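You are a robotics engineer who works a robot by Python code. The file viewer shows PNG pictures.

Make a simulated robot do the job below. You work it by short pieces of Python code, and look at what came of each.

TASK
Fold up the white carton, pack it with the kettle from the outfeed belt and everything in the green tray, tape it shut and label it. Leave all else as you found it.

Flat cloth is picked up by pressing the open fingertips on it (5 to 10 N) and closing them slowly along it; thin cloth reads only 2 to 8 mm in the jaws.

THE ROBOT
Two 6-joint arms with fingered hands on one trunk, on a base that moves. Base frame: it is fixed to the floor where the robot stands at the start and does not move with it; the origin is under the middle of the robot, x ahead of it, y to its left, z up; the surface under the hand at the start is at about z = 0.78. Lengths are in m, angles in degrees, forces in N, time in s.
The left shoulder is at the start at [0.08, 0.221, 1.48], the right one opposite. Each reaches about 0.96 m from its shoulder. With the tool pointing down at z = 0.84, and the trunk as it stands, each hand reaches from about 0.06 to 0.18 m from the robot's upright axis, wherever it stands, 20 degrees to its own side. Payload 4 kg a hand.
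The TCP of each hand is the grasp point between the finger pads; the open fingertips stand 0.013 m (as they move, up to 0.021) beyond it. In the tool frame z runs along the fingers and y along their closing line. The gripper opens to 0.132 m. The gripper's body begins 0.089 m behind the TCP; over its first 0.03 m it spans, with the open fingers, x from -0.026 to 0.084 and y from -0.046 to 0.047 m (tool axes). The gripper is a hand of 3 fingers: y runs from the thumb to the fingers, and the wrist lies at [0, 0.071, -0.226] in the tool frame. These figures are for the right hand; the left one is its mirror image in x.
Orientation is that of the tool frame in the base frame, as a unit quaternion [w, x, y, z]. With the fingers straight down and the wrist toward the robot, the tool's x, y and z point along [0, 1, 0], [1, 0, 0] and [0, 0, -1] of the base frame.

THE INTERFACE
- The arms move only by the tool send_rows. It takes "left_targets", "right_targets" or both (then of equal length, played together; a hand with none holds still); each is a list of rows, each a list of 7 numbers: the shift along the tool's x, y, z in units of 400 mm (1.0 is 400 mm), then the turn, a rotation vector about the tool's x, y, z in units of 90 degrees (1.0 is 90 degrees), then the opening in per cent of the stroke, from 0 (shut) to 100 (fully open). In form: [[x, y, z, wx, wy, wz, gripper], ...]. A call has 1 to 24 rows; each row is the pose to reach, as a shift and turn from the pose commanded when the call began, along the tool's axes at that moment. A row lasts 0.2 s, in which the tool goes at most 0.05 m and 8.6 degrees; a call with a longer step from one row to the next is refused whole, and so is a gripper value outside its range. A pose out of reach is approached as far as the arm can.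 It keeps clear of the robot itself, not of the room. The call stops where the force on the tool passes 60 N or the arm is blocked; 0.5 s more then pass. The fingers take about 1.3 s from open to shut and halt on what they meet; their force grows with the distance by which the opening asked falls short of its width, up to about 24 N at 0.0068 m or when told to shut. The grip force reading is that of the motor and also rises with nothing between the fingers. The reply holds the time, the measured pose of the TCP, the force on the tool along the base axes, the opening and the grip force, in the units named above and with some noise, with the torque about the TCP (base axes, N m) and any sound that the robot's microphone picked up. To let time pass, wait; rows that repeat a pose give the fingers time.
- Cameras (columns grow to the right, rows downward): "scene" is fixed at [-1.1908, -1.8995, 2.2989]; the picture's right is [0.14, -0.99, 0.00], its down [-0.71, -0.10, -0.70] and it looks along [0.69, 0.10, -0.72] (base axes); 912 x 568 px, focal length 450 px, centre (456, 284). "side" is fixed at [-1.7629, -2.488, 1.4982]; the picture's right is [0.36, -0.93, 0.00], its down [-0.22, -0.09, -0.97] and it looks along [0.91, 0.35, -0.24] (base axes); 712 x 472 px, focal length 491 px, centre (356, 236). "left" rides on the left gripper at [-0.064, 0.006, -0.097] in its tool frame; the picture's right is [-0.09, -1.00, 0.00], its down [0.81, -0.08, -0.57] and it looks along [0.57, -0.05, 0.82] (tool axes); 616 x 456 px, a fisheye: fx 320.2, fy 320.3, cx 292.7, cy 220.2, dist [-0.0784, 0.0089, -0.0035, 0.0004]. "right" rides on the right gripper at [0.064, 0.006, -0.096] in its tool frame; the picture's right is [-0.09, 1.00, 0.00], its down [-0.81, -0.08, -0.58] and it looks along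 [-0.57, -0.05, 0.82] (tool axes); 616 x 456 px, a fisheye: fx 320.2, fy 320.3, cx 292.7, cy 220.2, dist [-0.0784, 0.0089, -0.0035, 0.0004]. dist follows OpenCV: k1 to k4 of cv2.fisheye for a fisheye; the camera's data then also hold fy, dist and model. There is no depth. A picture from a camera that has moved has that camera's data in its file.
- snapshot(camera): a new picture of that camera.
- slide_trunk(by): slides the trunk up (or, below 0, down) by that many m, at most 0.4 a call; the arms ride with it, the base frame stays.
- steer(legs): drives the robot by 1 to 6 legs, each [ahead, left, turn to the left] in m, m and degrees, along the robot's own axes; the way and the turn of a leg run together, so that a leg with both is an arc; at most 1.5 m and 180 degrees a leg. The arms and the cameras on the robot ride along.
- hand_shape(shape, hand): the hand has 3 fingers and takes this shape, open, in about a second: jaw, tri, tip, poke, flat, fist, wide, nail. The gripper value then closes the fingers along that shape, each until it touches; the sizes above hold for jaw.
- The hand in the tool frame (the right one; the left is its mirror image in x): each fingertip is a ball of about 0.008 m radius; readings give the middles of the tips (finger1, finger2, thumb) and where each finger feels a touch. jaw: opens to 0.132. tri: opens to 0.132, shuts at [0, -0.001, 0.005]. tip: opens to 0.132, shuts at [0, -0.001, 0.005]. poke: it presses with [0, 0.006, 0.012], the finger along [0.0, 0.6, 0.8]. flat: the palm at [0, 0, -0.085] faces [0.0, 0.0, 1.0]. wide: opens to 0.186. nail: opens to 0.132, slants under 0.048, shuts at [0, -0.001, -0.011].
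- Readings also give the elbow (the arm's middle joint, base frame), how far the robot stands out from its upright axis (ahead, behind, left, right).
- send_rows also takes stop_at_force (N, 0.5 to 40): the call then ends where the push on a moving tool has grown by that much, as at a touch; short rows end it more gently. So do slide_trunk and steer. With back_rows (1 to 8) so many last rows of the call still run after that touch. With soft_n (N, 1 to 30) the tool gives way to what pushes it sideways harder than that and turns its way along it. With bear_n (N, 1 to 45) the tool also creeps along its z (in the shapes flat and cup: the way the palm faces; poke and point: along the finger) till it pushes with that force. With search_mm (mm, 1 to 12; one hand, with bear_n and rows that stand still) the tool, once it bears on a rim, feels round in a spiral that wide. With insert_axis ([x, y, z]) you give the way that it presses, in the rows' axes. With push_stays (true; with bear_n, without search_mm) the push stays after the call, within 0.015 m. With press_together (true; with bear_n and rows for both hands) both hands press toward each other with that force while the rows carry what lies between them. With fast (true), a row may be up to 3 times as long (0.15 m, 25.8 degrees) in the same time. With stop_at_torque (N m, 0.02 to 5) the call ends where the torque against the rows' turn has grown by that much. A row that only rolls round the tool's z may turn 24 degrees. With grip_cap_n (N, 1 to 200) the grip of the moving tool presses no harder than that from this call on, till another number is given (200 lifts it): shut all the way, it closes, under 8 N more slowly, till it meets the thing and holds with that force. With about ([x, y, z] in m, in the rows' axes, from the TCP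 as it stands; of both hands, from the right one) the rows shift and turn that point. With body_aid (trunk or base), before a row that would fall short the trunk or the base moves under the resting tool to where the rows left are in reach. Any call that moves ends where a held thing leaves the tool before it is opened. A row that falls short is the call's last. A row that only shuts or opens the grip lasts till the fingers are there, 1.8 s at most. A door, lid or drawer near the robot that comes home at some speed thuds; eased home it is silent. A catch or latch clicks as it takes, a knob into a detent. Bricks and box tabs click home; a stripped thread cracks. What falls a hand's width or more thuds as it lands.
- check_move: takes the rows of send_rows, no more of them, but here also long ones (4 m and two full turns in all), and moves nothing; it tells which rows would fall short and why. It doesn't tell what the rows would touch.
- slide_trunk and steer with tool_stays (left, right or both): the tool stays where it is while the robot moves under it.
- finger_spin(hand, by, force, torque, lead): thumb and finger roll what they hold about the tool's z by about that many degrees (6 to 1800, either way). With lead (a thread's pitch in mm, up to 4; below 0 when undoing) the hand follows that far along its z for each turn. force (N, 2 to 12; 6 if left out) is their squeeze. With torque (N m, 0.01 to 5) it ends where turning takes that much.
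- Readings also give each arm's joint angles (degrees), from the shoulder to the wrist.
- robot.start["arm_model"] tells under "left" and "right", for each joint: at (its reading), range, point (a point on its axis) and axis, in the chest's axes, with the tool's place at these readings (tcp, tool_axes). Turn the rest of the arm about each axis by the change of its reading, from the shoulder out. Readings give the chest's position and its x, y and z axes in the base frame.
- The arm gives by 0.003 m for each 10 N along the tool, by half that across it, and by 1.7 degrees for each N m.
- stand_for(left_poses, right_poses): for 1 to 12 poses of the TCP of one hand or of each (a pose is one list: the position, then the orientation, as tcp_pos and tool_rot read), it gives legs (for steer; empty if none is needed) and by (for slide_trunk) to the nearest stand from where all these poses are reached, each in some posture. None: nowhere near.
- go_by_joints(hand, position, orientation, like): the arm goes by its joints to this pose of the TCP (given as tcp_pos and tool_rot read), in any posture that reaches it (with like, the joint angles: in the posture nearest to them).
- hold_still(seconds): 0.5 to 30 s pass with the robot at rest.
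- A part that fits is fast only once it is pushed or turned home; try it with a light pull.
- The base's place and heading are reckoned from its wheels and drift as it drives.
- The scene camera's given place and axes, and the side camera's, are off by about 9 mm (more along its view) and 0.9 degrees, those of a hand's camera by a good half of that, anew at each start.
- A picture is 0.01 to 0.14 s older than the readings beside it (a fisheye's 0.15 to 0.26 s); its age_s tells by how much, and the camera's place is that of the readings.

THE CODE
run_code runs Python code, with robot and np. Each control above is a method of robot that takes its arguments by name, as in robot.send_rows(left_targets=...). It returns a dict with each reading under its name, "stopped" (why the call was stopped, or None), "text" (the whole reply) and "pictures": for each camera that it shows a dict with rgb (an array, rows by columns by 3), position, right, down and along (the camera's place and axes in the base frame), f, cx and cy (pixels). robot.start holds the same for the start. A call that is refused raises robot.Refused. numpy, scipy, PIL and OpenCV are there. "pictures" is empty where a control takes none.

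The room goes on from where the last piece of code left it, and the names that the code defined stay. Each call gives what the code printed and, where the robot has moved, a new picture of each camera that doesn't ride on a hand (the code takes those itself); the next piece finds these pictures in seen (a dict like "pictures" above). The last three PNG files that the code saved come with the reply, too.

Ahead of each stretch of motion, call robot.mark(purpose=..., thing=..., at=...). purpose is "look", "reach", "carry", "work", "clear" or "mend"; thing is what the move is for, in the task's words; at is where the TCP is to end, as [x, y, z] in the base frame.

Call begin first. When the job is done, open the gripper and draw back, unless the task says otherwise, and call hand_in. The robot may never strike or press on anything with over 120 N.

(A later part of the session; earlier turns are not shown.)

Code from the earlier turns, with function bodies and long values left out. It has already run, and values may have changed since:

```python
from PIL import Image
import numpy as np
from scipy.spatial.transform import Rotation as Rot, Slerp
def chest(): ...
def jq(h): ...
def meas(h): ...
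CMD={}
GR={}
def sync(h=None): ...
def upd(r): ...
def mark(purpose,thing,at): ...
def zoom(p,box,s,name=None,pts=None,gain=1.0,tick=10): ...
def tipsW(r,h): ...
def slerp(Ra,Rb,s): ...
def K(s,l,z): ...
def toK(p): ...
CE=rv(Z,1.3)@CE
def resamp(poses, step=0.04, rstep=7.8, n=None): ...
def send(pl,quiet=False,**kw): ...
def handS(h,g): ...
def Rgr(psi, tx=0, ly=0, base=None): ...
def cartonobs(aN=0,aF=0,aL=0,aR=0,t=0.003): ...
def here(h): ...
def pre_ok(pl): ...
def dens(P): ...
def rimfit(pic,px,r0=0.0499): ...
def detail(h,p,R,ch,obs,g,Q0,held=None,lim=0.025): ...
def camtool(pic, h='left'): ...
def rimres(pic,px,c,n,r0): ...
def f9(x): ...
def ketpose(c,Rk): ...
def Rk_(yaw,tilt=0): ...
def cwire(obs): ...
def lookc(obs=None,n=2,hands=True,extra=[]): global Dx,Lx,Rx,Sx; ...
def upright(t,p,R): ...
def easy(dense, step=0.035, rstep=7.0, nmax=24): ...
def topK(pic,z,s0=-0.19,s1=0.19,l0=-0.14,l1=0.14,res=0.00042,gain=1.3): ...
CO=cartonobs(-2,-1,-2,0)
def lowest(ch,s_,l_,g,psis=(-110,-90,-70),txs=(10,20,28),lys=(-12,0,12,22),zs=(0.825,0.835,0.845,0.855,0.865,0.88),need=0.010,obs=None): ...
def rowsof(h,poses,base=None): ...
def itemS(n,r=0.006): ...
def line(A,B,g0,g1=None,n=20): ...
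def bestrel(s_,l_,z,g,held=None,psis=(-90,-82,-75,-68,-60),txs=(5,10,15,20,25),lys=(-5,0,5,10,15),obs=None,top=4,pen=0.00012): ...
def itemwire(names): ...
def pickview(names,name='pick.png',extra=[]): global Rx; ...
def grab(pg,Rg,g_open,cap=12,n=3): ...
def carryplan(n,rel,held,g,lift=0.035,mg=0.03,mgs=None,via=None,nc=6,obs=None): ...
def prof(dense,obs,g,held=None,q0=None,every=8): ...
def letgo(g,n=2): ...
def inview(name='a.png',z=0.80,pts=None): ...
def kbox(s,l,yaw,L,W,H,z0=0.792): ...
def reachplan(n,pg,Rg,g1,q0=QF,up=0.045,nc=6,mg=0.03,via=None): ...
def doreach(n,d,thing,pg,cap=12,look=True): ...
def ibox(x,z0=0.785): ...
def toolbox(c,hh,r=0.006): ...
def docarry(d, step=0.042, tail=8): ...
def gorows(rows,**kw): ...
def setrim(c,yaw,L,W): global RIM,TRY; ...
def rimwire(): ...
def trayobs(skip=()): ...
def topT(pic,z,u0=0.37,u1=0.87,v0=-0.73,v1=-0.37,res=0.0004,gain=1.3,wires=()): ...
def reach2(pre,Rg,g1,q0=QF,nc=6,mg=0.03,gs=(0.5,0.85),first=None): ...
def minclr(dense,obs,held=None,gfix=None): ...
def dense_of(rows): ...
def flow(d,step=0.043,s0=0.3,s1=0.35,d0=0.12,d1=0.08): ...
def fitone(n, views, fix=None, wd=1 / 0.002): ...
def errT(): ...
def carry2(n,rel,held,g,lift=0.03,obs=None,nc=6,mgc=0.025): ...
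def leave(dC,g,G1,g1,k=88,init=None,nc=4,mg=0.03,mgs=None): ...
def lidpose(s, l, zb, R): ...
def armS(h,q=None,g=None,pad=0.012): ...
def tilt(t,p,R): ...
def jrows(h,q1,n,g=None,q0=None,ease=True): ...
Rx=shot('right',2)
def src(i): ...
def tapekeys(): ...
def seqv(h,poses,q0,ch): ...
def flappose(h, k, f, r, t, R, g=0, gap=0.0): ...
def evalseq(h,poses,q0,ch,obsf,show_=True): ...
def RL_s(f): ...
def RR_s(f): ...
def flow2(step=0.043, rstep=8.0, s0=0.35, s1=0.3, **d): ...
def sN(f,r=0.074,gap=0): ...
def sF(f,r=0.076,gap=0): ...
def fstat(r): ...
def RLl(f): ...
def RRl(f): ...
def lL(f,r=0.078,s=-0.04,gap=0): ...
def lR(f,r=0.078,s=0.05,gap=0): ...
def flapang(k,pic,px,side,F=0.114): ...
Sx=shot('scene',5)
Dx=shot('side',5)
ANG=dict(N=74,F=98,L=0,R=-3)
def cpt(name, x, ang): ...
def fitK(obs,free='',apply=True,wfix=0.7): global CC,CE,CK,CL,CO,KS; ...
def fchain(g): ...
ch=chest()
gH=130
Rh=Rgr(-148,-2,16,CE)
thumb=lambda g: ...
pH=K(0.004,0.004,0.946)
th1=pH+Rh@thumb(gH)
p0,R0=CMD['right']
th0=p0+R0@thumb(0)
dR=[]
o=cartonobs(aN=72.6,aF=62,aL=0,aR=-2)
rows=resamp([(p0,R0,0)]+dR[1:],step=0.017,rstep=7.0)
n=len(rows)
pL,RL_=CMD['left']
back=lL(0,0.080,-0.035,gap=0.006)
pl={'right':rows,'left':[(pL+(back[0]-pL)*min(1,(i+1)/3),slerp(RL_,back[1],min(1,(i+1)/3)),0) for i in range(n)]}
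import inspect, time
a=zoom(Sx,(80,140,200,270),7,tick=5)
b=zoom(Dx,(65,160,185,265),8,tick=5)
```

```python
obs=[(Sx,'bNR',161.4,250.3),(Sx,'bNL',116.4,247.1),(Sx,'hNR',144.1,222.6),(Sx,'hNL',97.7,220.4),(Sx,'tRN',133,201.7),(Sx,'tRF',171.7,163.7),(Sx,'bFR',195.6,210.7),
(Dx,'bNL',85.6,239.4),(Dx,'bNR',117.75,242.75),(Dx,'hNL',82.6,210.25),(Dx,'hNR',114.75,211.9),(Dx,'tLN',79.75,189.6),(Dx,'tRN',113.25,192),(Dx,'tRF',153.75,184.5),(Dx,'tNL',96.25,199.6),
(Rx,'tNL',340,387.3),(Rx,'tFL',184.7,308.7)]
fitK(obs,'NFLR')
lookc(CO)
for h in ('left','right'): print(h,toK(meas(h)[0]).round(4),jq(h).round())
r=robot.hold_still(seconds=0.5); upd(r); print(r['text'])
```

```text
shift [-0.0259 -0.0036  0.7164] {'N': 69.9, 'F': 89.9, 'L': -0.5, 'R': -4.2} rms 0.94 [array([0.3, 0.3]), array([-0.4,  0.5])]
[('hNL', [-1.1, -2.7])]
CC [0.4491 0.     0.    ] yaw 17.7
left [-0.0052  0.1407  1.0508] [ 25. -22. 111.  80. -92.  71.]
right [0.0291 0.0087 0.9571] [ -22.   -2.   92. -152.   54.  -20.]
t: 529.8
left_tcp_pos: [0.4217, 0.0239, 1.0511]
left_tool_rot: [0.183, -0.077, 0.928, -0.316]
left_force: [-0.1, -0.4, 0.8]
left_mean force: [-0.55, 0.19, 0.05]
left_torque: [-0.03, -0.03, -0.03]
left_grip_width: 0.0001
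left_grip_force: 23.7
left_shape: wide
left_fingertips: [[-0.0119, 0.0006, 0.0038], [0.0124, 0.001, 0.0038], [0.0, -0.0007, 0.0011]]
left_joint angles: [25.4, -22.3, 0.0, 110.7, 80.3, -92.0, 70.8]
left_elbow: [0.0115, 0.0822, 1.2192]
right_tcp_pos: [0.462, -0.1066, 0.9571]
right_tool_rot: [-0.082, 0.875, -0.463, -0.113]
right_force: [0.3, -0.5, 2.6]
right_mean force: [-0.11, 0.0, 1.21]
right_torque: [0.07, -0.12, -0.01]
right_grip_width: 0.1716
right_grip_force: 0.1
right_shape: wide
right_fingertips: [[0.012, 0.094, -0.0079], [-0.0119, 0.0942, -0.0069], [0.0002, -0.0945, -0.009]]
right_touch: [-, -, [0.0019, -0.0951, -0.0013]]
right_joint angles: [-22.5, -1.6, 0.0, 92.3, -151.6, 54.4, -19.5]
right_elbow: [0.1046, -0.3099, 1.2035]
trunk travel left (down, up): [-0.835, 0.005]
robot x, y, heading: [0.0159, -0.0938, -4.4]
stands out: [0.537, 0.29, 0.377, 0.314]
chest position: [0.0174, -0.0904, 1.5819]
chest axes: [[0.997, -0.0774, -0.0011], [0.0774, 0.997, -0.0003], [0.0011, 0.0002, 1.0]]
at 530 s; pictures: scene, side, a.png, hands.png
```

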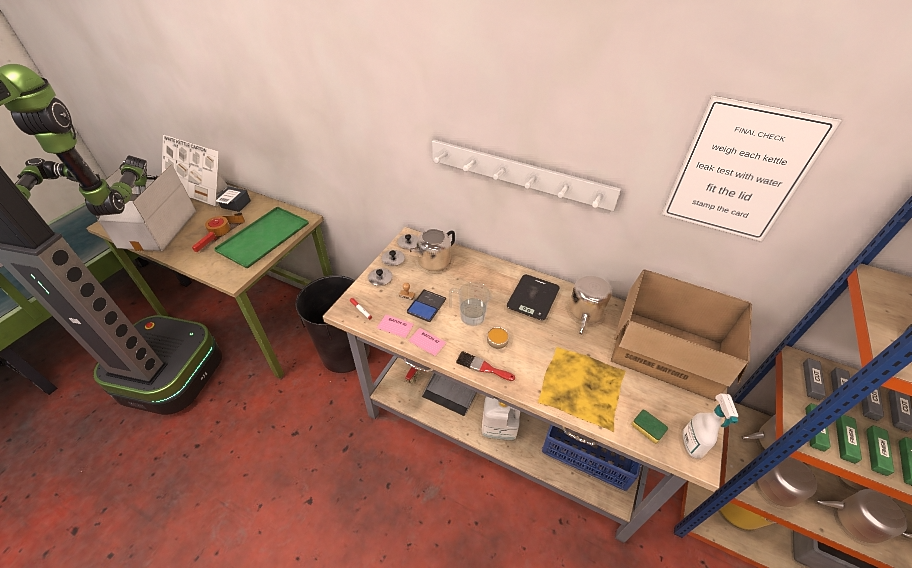

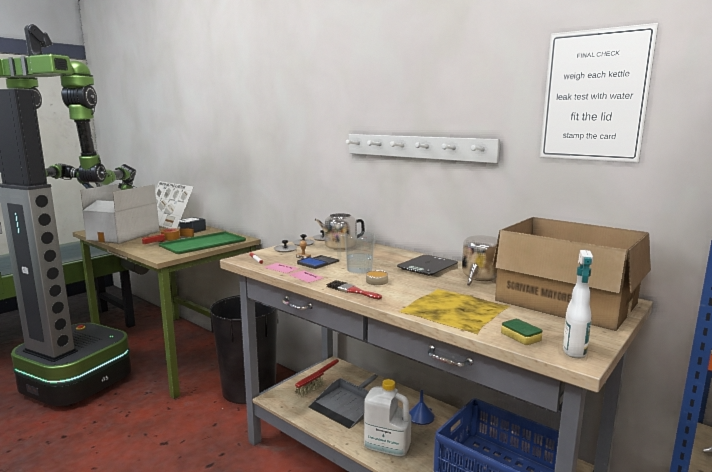

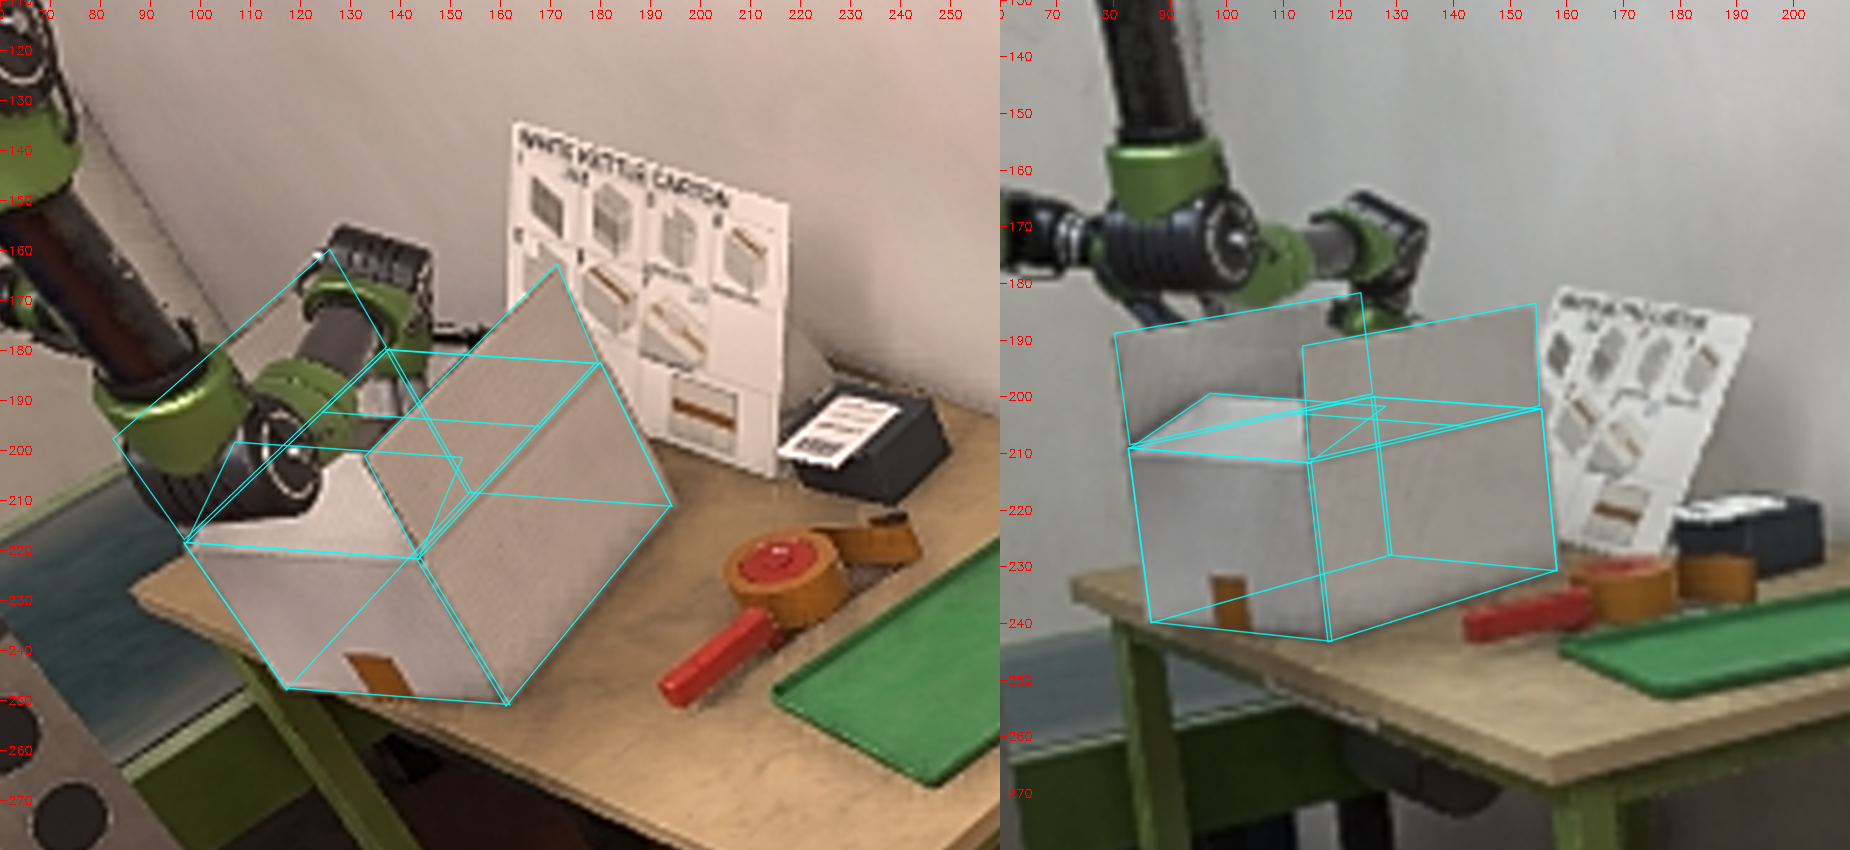

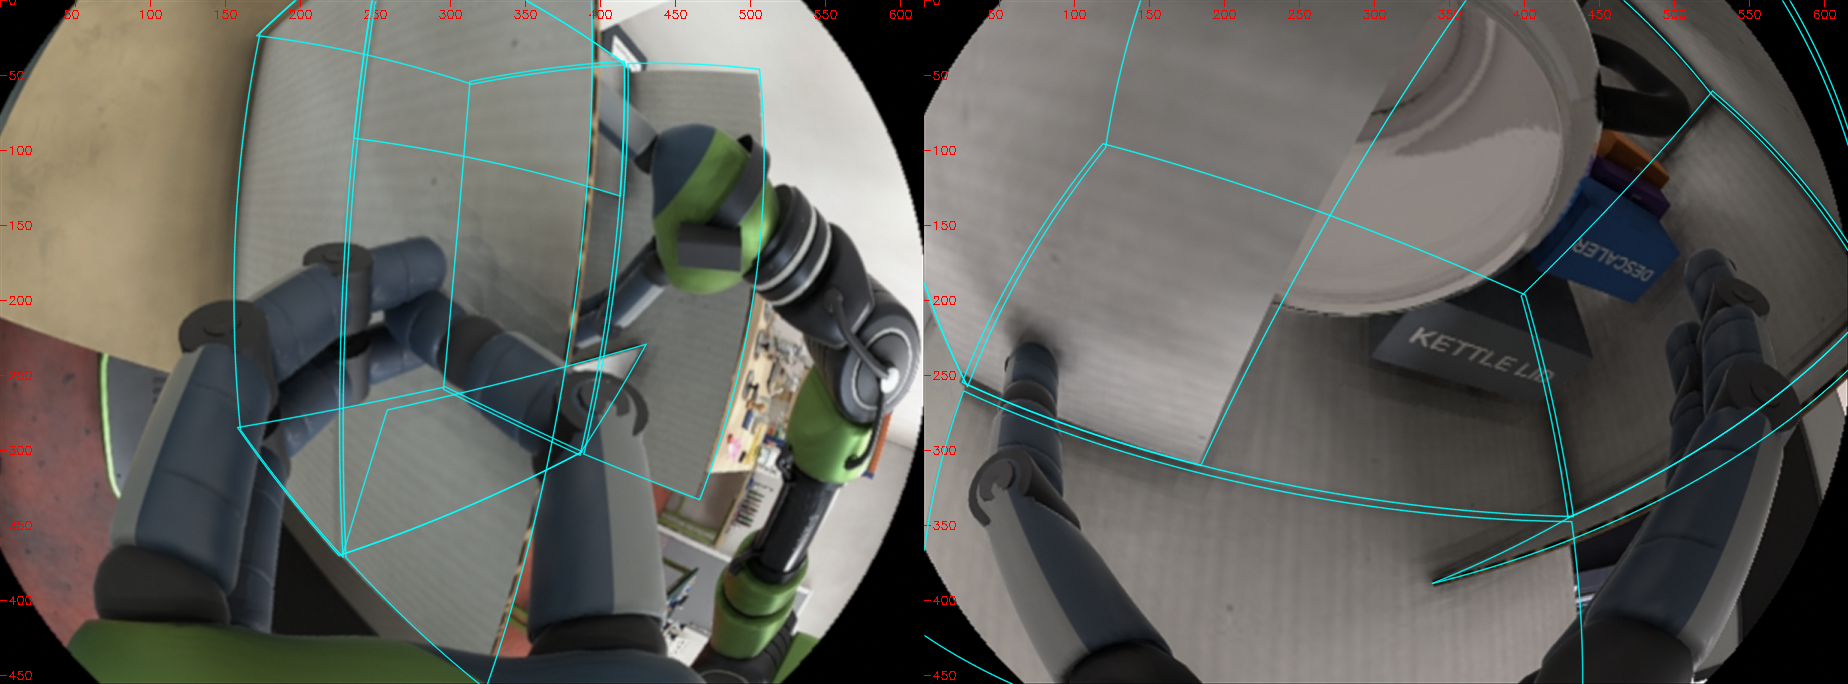

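```python
import linecache
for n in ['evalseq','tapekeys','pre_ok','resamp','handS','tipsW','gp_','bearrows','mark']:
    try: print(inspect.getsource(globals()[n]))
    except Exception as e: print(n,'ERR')
sync('right'); sync('left'); ch=chest()
p0,R0=CMD['right']; k0=toK(p0); print(k0, GR)
gH=130; Rh=Rgr(-148,-2,16,CE)
rowsA=[(K(k0[0]+0.007,k0[1],k0[2]+0.010),R0,gH),(K(k0[0]+0.009,k0[1],k0[2]+0.030),R0,gH),(K(k0[0]+0.006,k0[1],k0[2]+0.052),R0,gH),(K(k0[0]-0.004,0.007,1.024),Rh,gH),(K(0.010,0.005,1.027),Rh,gH),(K(0.001,0.004,1.022),Rh,gH)]
o=cartonobs(aN=70,aF=62,aL=0,aR=-4)
_=evalseq('right',[(p0,R0,gH)]+rowsA,jq('right'),ch,lambda i:dict({k:v for k,v in o.items() if k!='fF'},L=armS('left',pad=0)))
for p,R,g in rowsA: print([toK(p+R@t).round(3).tolist() for t in handS('right',g)[0][[0,7,14]]])
```

```text
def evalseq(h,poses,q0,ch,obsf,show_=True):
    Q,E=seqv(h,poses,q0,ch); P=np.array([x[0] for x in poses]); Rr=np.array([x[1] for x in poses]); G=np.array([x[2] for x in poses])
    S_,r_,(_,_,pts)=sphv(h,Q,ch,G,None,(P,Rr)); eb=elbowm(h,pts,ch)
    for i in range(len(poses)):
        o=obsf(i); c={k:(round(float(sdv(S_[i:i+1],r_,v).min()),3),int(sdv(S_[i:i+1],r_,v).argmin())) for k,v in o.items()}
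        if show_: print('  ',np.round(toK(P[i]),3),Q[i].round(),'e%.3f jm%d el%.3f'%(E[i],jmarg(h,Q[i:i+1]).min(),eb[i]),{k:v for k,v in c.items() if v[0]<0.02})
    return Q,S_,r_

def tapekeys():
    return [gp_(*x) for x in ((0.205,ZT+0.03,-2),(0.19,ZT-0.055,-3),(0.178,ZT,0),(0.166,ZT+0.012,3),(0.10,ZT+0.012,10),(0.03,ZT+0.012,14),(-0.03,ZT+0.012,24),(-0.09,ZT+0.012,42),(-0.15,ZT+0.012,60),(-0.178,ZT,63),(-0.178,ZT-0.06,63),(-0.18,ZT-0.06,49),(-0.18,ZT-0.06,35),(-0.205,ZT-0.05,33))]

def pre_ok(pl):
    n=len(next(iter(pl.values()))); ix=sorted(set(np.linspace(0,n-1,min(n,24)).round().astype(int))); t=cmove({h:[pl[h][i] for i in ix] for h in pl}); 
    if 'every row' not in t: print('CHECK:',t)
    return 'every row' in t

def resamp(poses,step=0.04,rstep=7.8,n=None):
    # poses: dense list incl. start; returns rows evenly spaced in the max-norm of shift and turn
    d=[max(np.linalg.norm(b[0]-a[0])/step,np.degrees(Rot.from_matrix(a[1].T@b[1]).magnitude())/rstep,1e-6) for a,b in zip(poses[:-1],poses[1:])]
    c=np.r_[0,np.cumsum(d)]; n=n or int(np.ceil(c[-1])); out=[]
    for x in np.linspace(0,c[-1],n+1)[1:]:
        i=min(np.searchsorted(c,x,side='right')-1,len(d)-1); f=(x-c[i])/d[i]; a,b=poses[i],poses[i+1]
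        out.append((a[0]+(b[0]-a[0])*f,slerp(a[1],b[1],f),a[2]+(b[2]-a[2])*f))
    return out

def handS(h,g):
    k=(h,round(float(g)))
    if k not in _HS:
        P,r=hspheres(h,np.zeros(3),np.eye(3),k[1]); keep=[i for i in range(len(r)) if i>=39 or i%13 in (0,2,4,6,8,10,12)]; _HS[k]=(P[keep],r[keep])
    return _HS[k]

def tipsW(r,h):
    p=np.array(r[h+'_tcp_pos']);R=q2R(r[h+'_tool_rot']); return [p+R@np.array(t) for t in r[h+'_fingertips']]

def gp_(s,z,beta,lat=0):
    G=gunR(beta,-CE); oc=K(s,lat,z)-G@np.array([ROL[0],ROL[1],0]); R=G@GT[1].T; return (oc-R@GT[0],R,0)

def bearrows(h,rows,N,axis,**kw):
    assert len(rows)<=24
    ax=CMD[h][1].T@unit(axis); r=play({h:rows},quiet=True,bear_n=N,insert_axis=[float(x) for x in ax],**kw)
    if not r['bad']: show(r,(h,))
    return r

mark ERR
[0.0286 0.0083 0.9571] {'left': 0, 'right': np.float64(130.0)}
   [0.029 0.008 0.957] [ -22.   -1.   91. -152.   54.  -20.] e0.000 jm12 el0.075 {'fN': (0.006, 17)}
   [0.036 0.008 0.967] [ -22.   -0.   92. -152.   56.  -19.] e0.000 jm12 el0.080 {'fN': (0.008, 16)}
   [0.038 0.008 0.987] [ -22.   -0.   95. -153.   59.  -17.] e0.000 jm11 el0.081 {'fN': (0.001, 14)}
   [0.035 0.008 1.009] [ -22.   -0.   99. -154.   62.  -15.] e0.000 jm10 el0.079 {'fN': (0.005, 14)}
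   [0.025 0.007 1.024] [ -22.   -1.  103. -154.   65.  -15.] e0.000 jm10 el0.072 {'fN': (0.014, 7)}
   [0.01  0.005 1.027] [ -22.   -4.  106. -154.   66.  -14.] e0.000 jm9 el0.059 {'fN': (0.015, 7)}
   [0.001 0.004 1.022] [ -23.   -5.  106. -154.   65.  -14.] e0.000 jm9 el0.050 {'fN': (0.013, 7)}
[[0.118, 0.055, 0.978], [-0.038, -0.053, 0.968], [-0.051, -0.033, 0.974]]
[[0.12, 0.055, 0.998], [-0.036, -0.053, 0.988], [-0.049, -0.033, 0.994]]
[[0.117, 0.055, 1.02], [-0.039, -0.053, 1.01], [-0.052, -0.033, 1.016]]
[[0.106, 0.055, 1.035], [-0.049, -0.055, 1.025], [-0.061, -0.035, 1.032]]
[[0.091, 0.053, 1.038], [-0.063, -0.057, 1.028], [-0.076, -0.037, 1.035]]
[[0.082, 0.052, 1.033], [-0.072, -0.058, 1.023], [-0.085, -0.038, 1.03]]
at 530 s; pictures: none, as the robot has not moved
```

```python
rowsA=[(K(k0[0]+0.010,k0[1],k0[2]+0.008),R0,gH),(K(k0[0]+0.014,k0[1],k0[2]+0.030),R0,gH),(K(k0[0]+0.010,k0[1],k0[2]+0.054),R0,gH),(K(k0[0]-0.004,0.007,1.025),Rh,gH),(K(0.010,0.005,1.027),Rh,gH),(K(0.001,0.004,1.020),Rh,gH)]
pl={'right':rowsA}
if pre_ok(pl):
    mark('mend','short top flaps of the white carton: lift the fingers out, over both flaps',rowsA[-1][0])
    r=send(pl,quiet=True); fstat(r); print(r['right_fingertips'],[np.round(toK(x),3) for x in tipsW(r,'right')],r.get('heard'),r['right_touch'] if 'right_touch' in r else '')
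    time.sleep(0.3); lookc(cartonobs(aN=70,aF=62,aL=0,aR=-4))
```

```text
left K [-0.0055  0.1404  1.0511] F(K) [0.  0.5 0. ] 
    right K [0.0033 0.0044 1.0169] F(K) [ 0.5  0.1 -0.6] 
[[0.012, 0.094, -0.0079], [-0.0119, 0.0942, -0.0069], [0.0002, -0.0945, -0.009]] [array([-0.069, -0.057,  1.018]), array([-0.082, -0.038,  1.024]), array([0.085, 0.052, 1.028])] None
at 540 s; pictures: scene, side, a.png, hands.png
```

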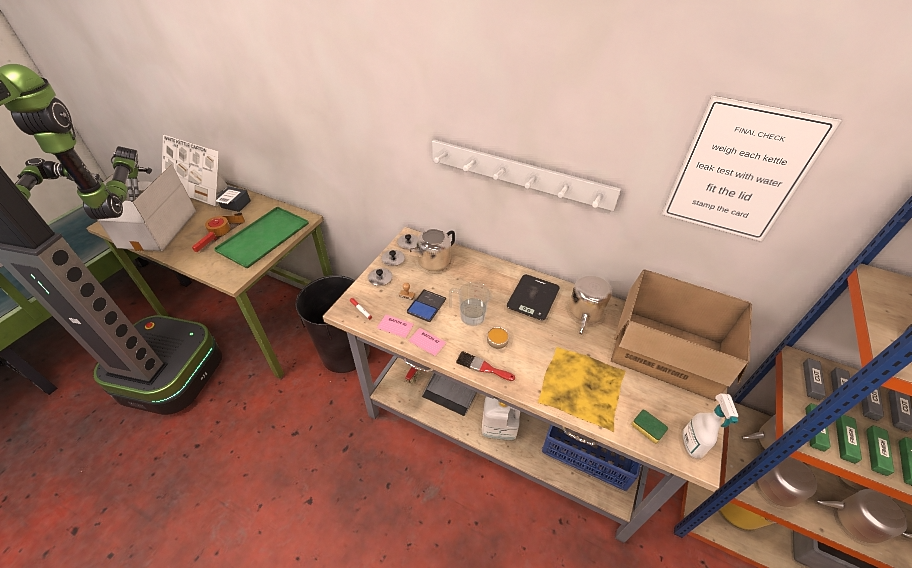

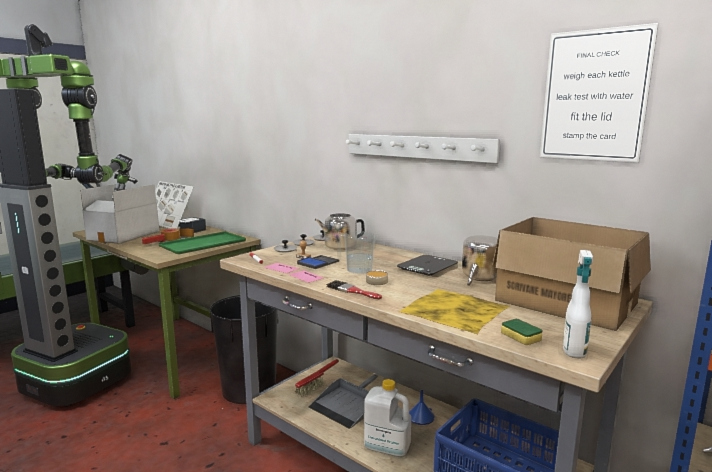

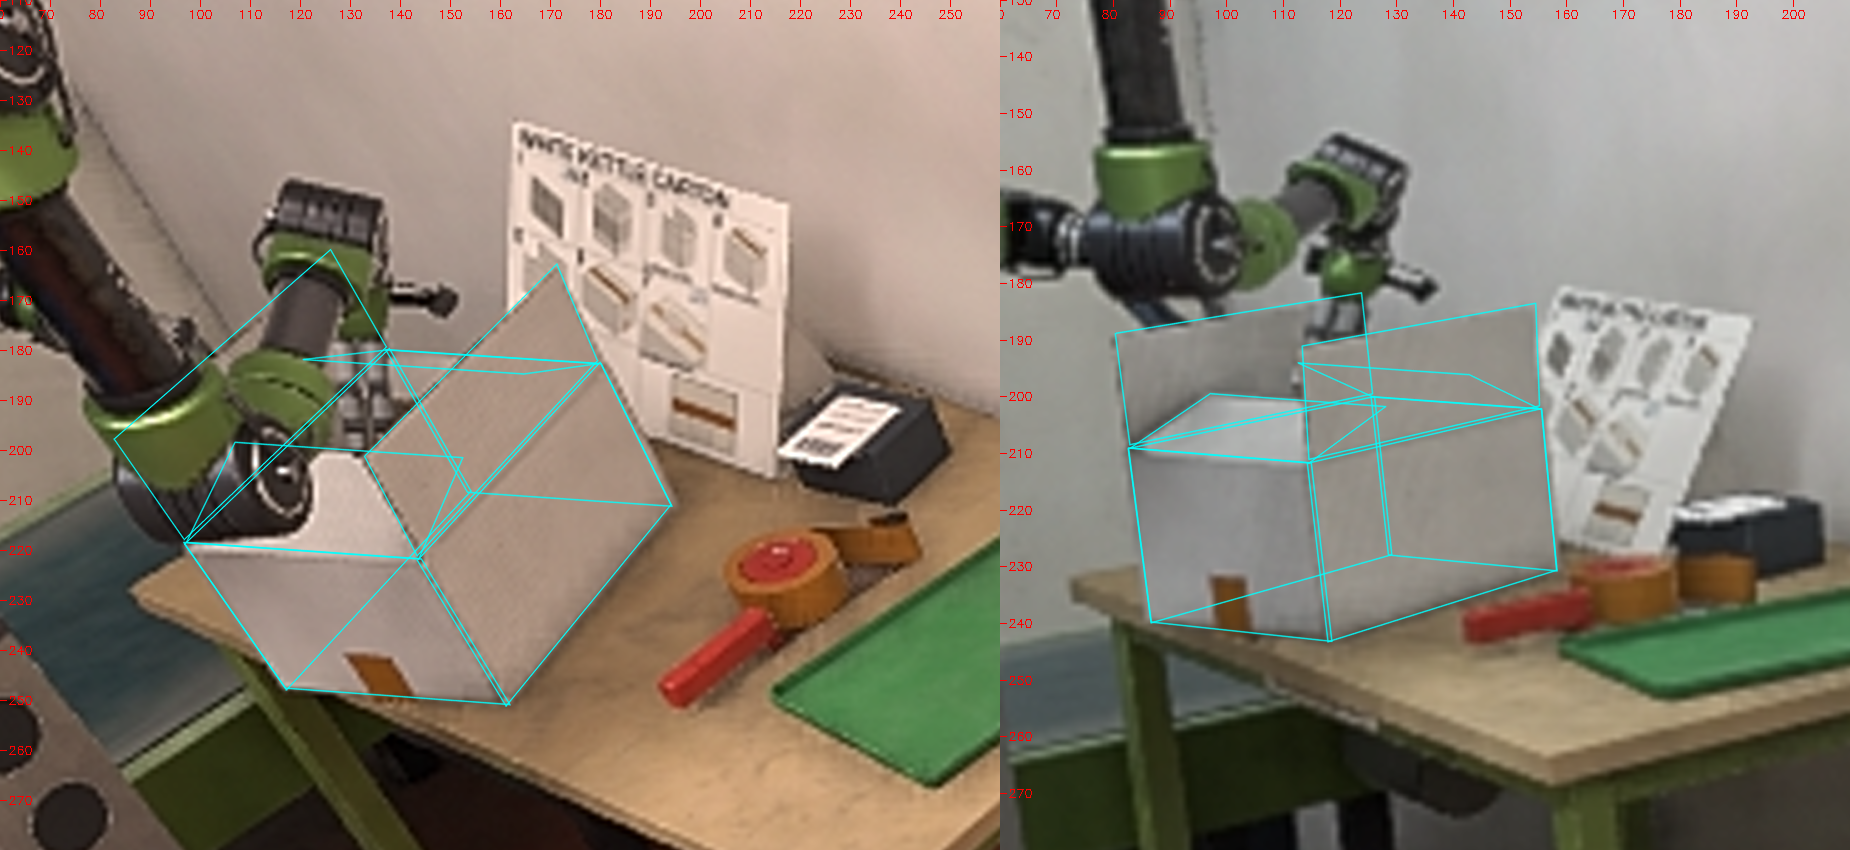

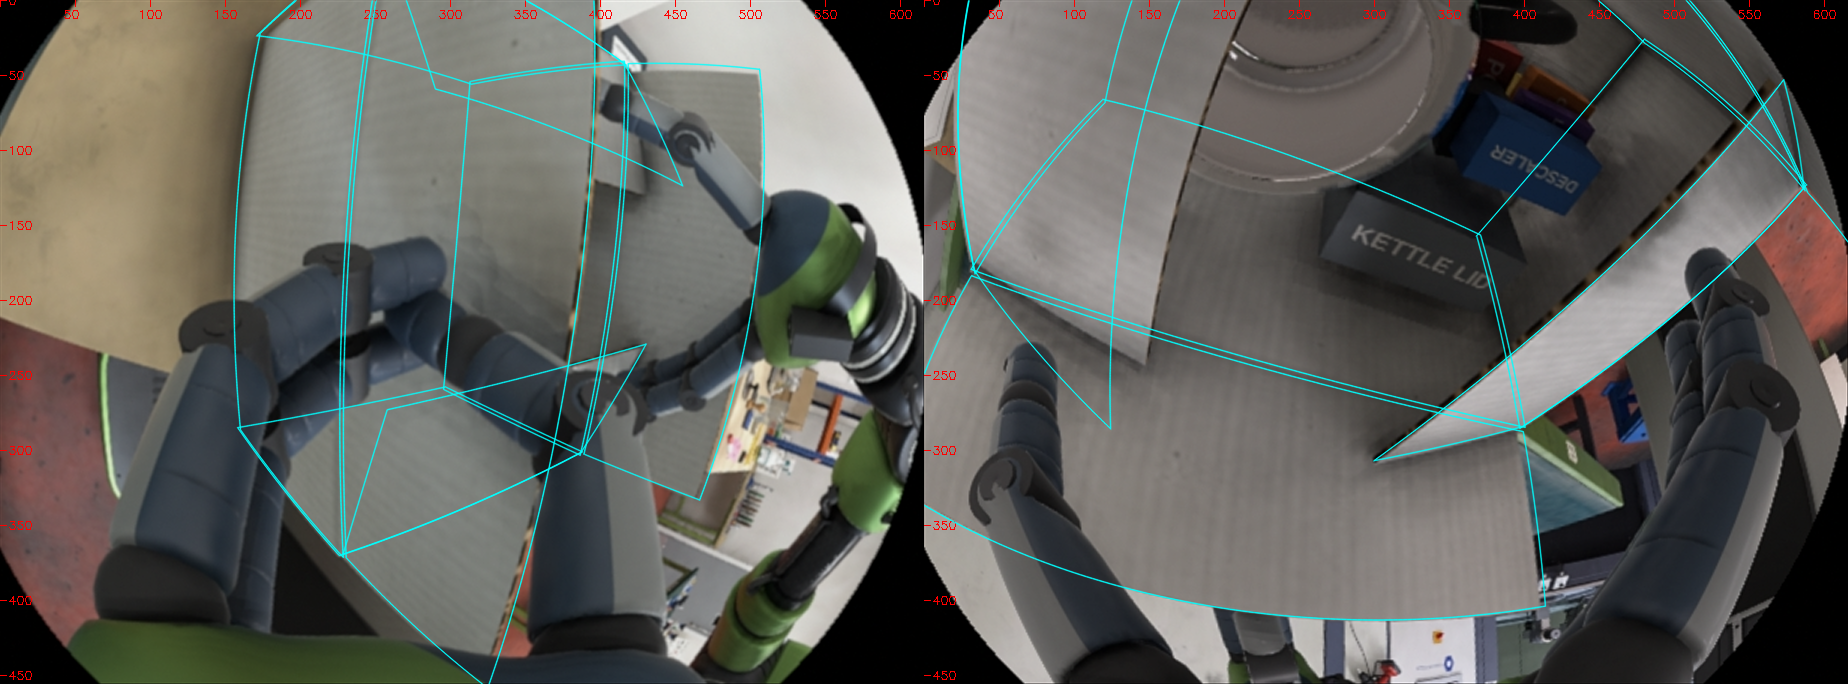

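```python
rowsB=[(K(-0.003,0.003,z),Rh,gH) for z in (1.005,0.990,0.975,0.962,0.953)]
fl_=(0,15,30,42,48)
QL_,SLl,rLl=evalseq('left',[lL(f,0.08,-0.035) for f in fl_],jq('left'),ch,lambda i:cartonobs(aN=100,aF=98,aL=fl_[i],aR=-4))
_=evalseq('right',[rowsB[-1]]*3,jq('right'),ch,lambda i:dict({k:v for k,v in cartonobs(aN=100,aF=98,aL=fl_[i+2],aR=-4).items() if k not in('fF','fN')},L=(SLl[i+2],rLl)))
back=lL(0,0.080,-0.035,gap=0.004); pL,RL_=CMD['left']; print(toK(back[0]),toK(pL))
pl={'right':rowsB,'left':line((pL,RL_),back,0,n=5)[1:]}
if pre_ok(pl):
    mark('work','short top flaps of the white carton: hold both down',rowsB[-1][0])
    r=send(pl,quiet=True); fstat(r); print([np.round(toK(x),3) for x in tipsW(r,'right')],r.get('heard'),r.get('right_touch'))
    time.sleep(0.3); lookc(cartonobs(aN=100,aF=96,aL=0,aR=-4))
```

```text
[-0.035  0.134  1.051] [ 25. -27. 113.  80. -91.  69.] e0.000 jm24 el-0.014 {'fL': (-0.001, 0)}
   [-0.035  0.11   1.051] [ 19. -28. 114.  81. -84.  70.] e0.000 jm28 el-0.001 {'fL': (-0.003, 0)}
   [-0.035  0.088  1.046] [ 11. -28. 114.  80. -77.  71.] e0.000 jm28 el0.016 {'fL': (-0.002, 0)}
   [-0.035  0.073  1.038] [  5. -29. 114.  77. -70.  72.] e0.000 jm28 el0.032 {'fL': (-0.001, 7)}
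   [-0.035  0.066  1.034] [  2. -28. 114.  75. -67.  73.] e0.000 jm28 el0.040 {'fL': (-0.001, 7)}
   [-0.003  0.003  0.953] [ -23.   -6.   95. -151.   54.  -20.] e0.000 jm12 el0.047 {'fR': (0.016, 24)}
   [-0.003  0.003  0.953] [ -23.   -6.   95. -151.   54.  -20.] e0.000 jm12 el0.047 {'fR': (0.016, 24)}
   [-0.003  0.003  0.953] [ -23.   -6.   95. -151.   54.  -20.] e0.000 jm12 el0.047 {'fL': (0.011, 5), 'fR': (0.016, 24)}
[-0.035   0.1379  1.0509] [-0.0055  0.1405  1.0511]
CHECK: left hand would fall short: row 4, 5 (row 4: the arm would meet the robot's body; short by 0.006 m and 0.0 degrees; the last pose is in reach with the trunk moved by -0.2 m; with body_aid the robot looks for a place from which the rows are in reach)
at 543 s; pictures: scene, side
```

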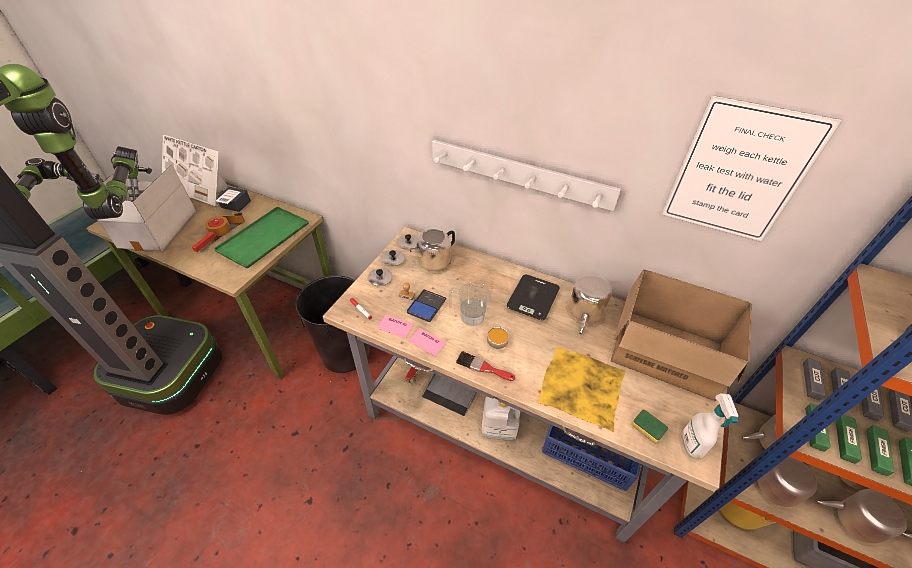

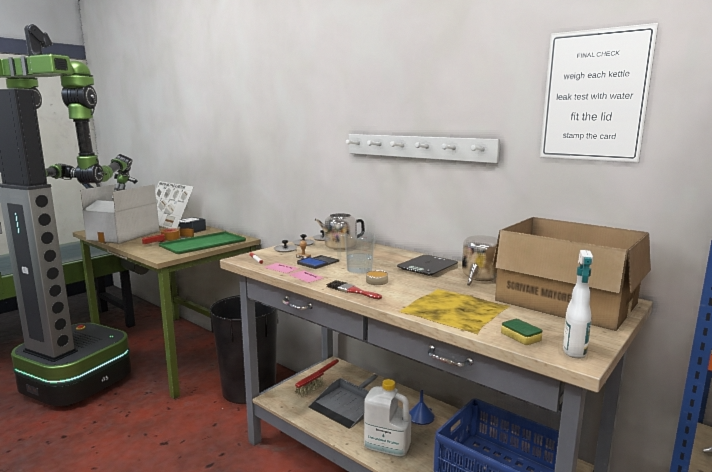

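```python
pl={'right':rowsB}
if pre_ok(pl):
    mark('work','short top flaps of the white carton: hold both down',rowsB[-1][0])
    r=send(pl,quiet=True); fstat(r); print([np.round(toK(x),3) for x in tipsW(r,'right')],r.get('heard'),r.get('right_touch'))
    time.sleep(0.3); lookc(cartonobs(aN=100,aF=96,aL=0,aR=-4))
fl_=(0,15,30,42,48)
QL_,SLl,rLl=evalseq('left',[lL(f,0.08,-0.008) for f in fl_],jq('left'),ch,lambda i:cartonobs(aN=100,aF=98,aL=fl_[i],aR=-4))
_=evalseq('right',[rowsB[-1]]*3,jq('right'),ch,lambda i:dict({k:v for k,v in cartonobs(aN=100,aF=98,aL=fl_[i+2],aR=-4).items() if k not in('fF','fN')},L=(SLl[i+2],rLl)))
```

```text
left K [-0.0071  0.1414  1.0506] F(K) [0.  1.  0.2] 
    right K [-0.003   0.0021  0.9539] F(K) [0.1 0.2 3.8] [[0.0133, 0.0956, -0.0023], None, [0.0016, -0.0946, -0.0015]]
[array([-0.076, -0.059,  0.955]), array([-0.088, -0.04 ,  0.961]), array([0.078, 0.05 , 0.965])] None [[0.0133, 0.0956, -0.0023], None, [0.0016, -0.0946, -0.0015]]
   [-0.008  0.134  1.051] [ 23. -23. 111.  81. -89.  71.] e0.000 jm26 el0.000 {'fL': (-0.001, 0)}
   [-0.008  0.11   1.051] [ 17. -24. 112.  81. -83.  72.] e0.000 jm31 el0.010 {'fL': (-0.003, 0)}
   [-0.008  0.088  1.046] [ 11. -24. 112.  79. -76.  72.] e0.000 jm31 el0.022 {'fL': (-0.002, 0)}
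   [-0.008  0.073  1.038] [  5. -24. 112.  76. -71.  74.] e0.000 jm31 el0.033 {'fL': (-0.001, 7)}
   [-0.008  0.066  1.034] [  3. -24. 112.  75. -68.  74.] e0.000 jm31 el0.039 {'fL': (-0.001, 7)}
   [-0.003  0.003  0.953] [ -23.   -6.   95. -151.   54.  -20.] e0.000 jm12 el0.047 {'fR': (0.016, 24)}
   [-0.003  0.003  0.953] [ -23.   -6.   95. -151.   54.  -20.] e0.000 jm12 el0.047 {'fR': (0.016, 24)}
   [-0.003  0.003  0.953] [ -23.   -6.   95. -151.   54.  -20.] e0.000 jm12 el0.047 {'fL': (0.011, 5), 'fR': (0.016, 24)}
at 552 s; pictures: scene, side, a.png, hands.png
```

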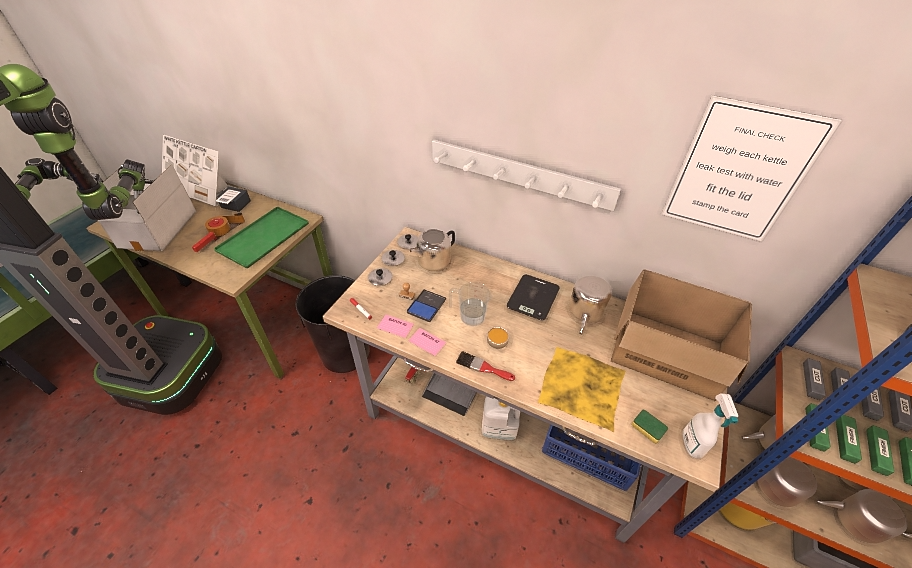

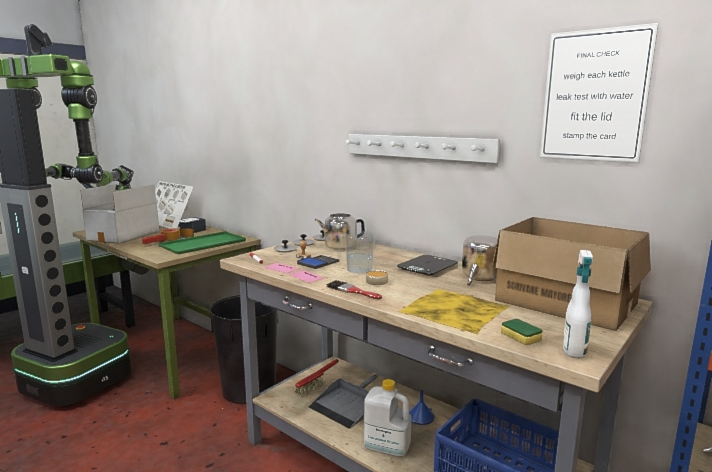

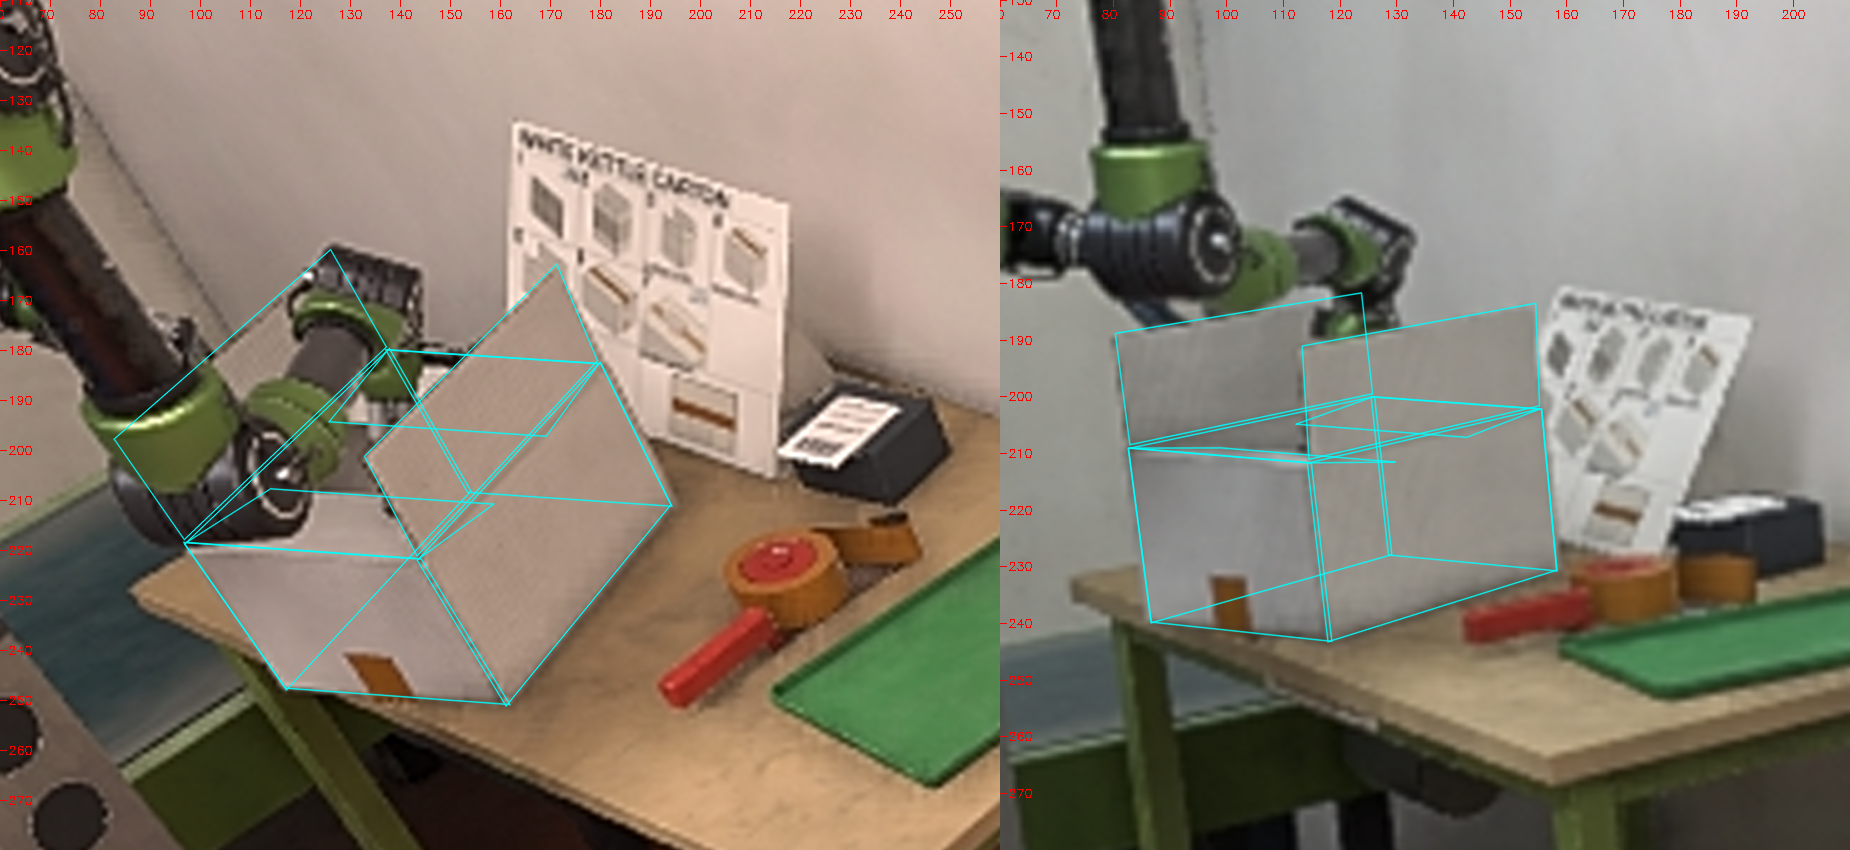

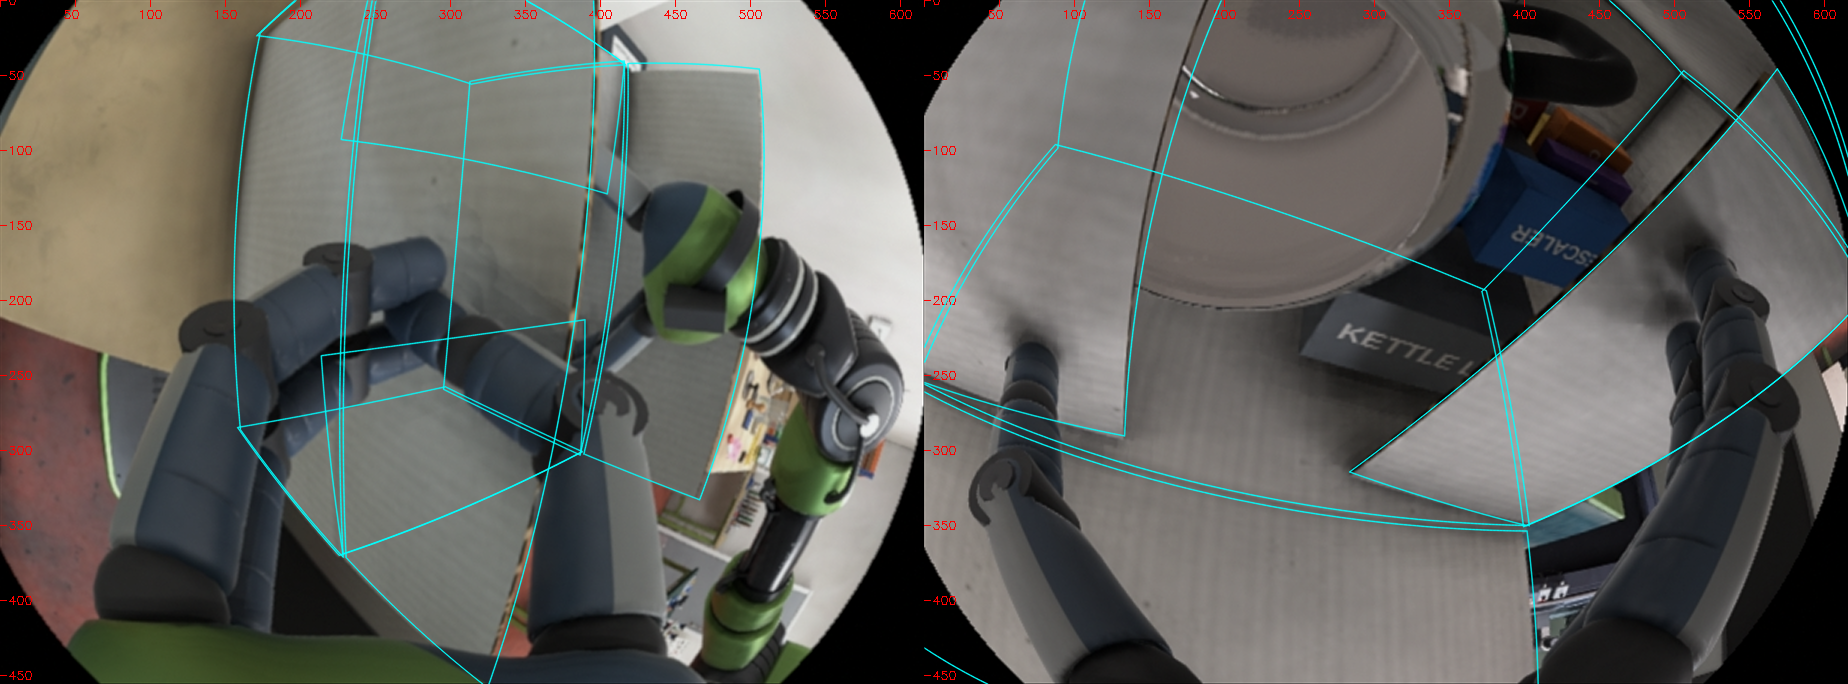

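```python
rowsL=[lL(f,0.08,-0.007) for f in (0,4,9,15,22,29,36,42,47)]
pl={'left':rowsL}
if pre_ok(pl):
    mark('work','left long top flap of the white carton',rowsL[-1][0])
    r=send(pl,quiet=True); fstat(r); print(r.get('heard'),r.get('right_touch'),r.get('left_touch'))
    time.sleep(0.3); lookc(cartonobs(aN=100,aF=96,aL=47,aR=-4))
```

```text
left K [-0.0082  0.0689  1.0367] F(K) [-1.9  5.8  2.4] [None, [0.0123, 0.0013, 0.0093], None]
    right K [-0.0045  0.0023  0.9538] F(K) [ 0.4 -0.7  2.2] [[0.0129, 0.0962, -0.0025], None, [0.0018, -0.0958, -0.0017]]
None [[0.0129, 0.0962, -0.0025], None, [0.0018, -0.0958, -0.0017]] [None, [0.0123, 0.0013, 0.0093], None]
at 557 s; pictures: scene, side, a.png, hands.png
```

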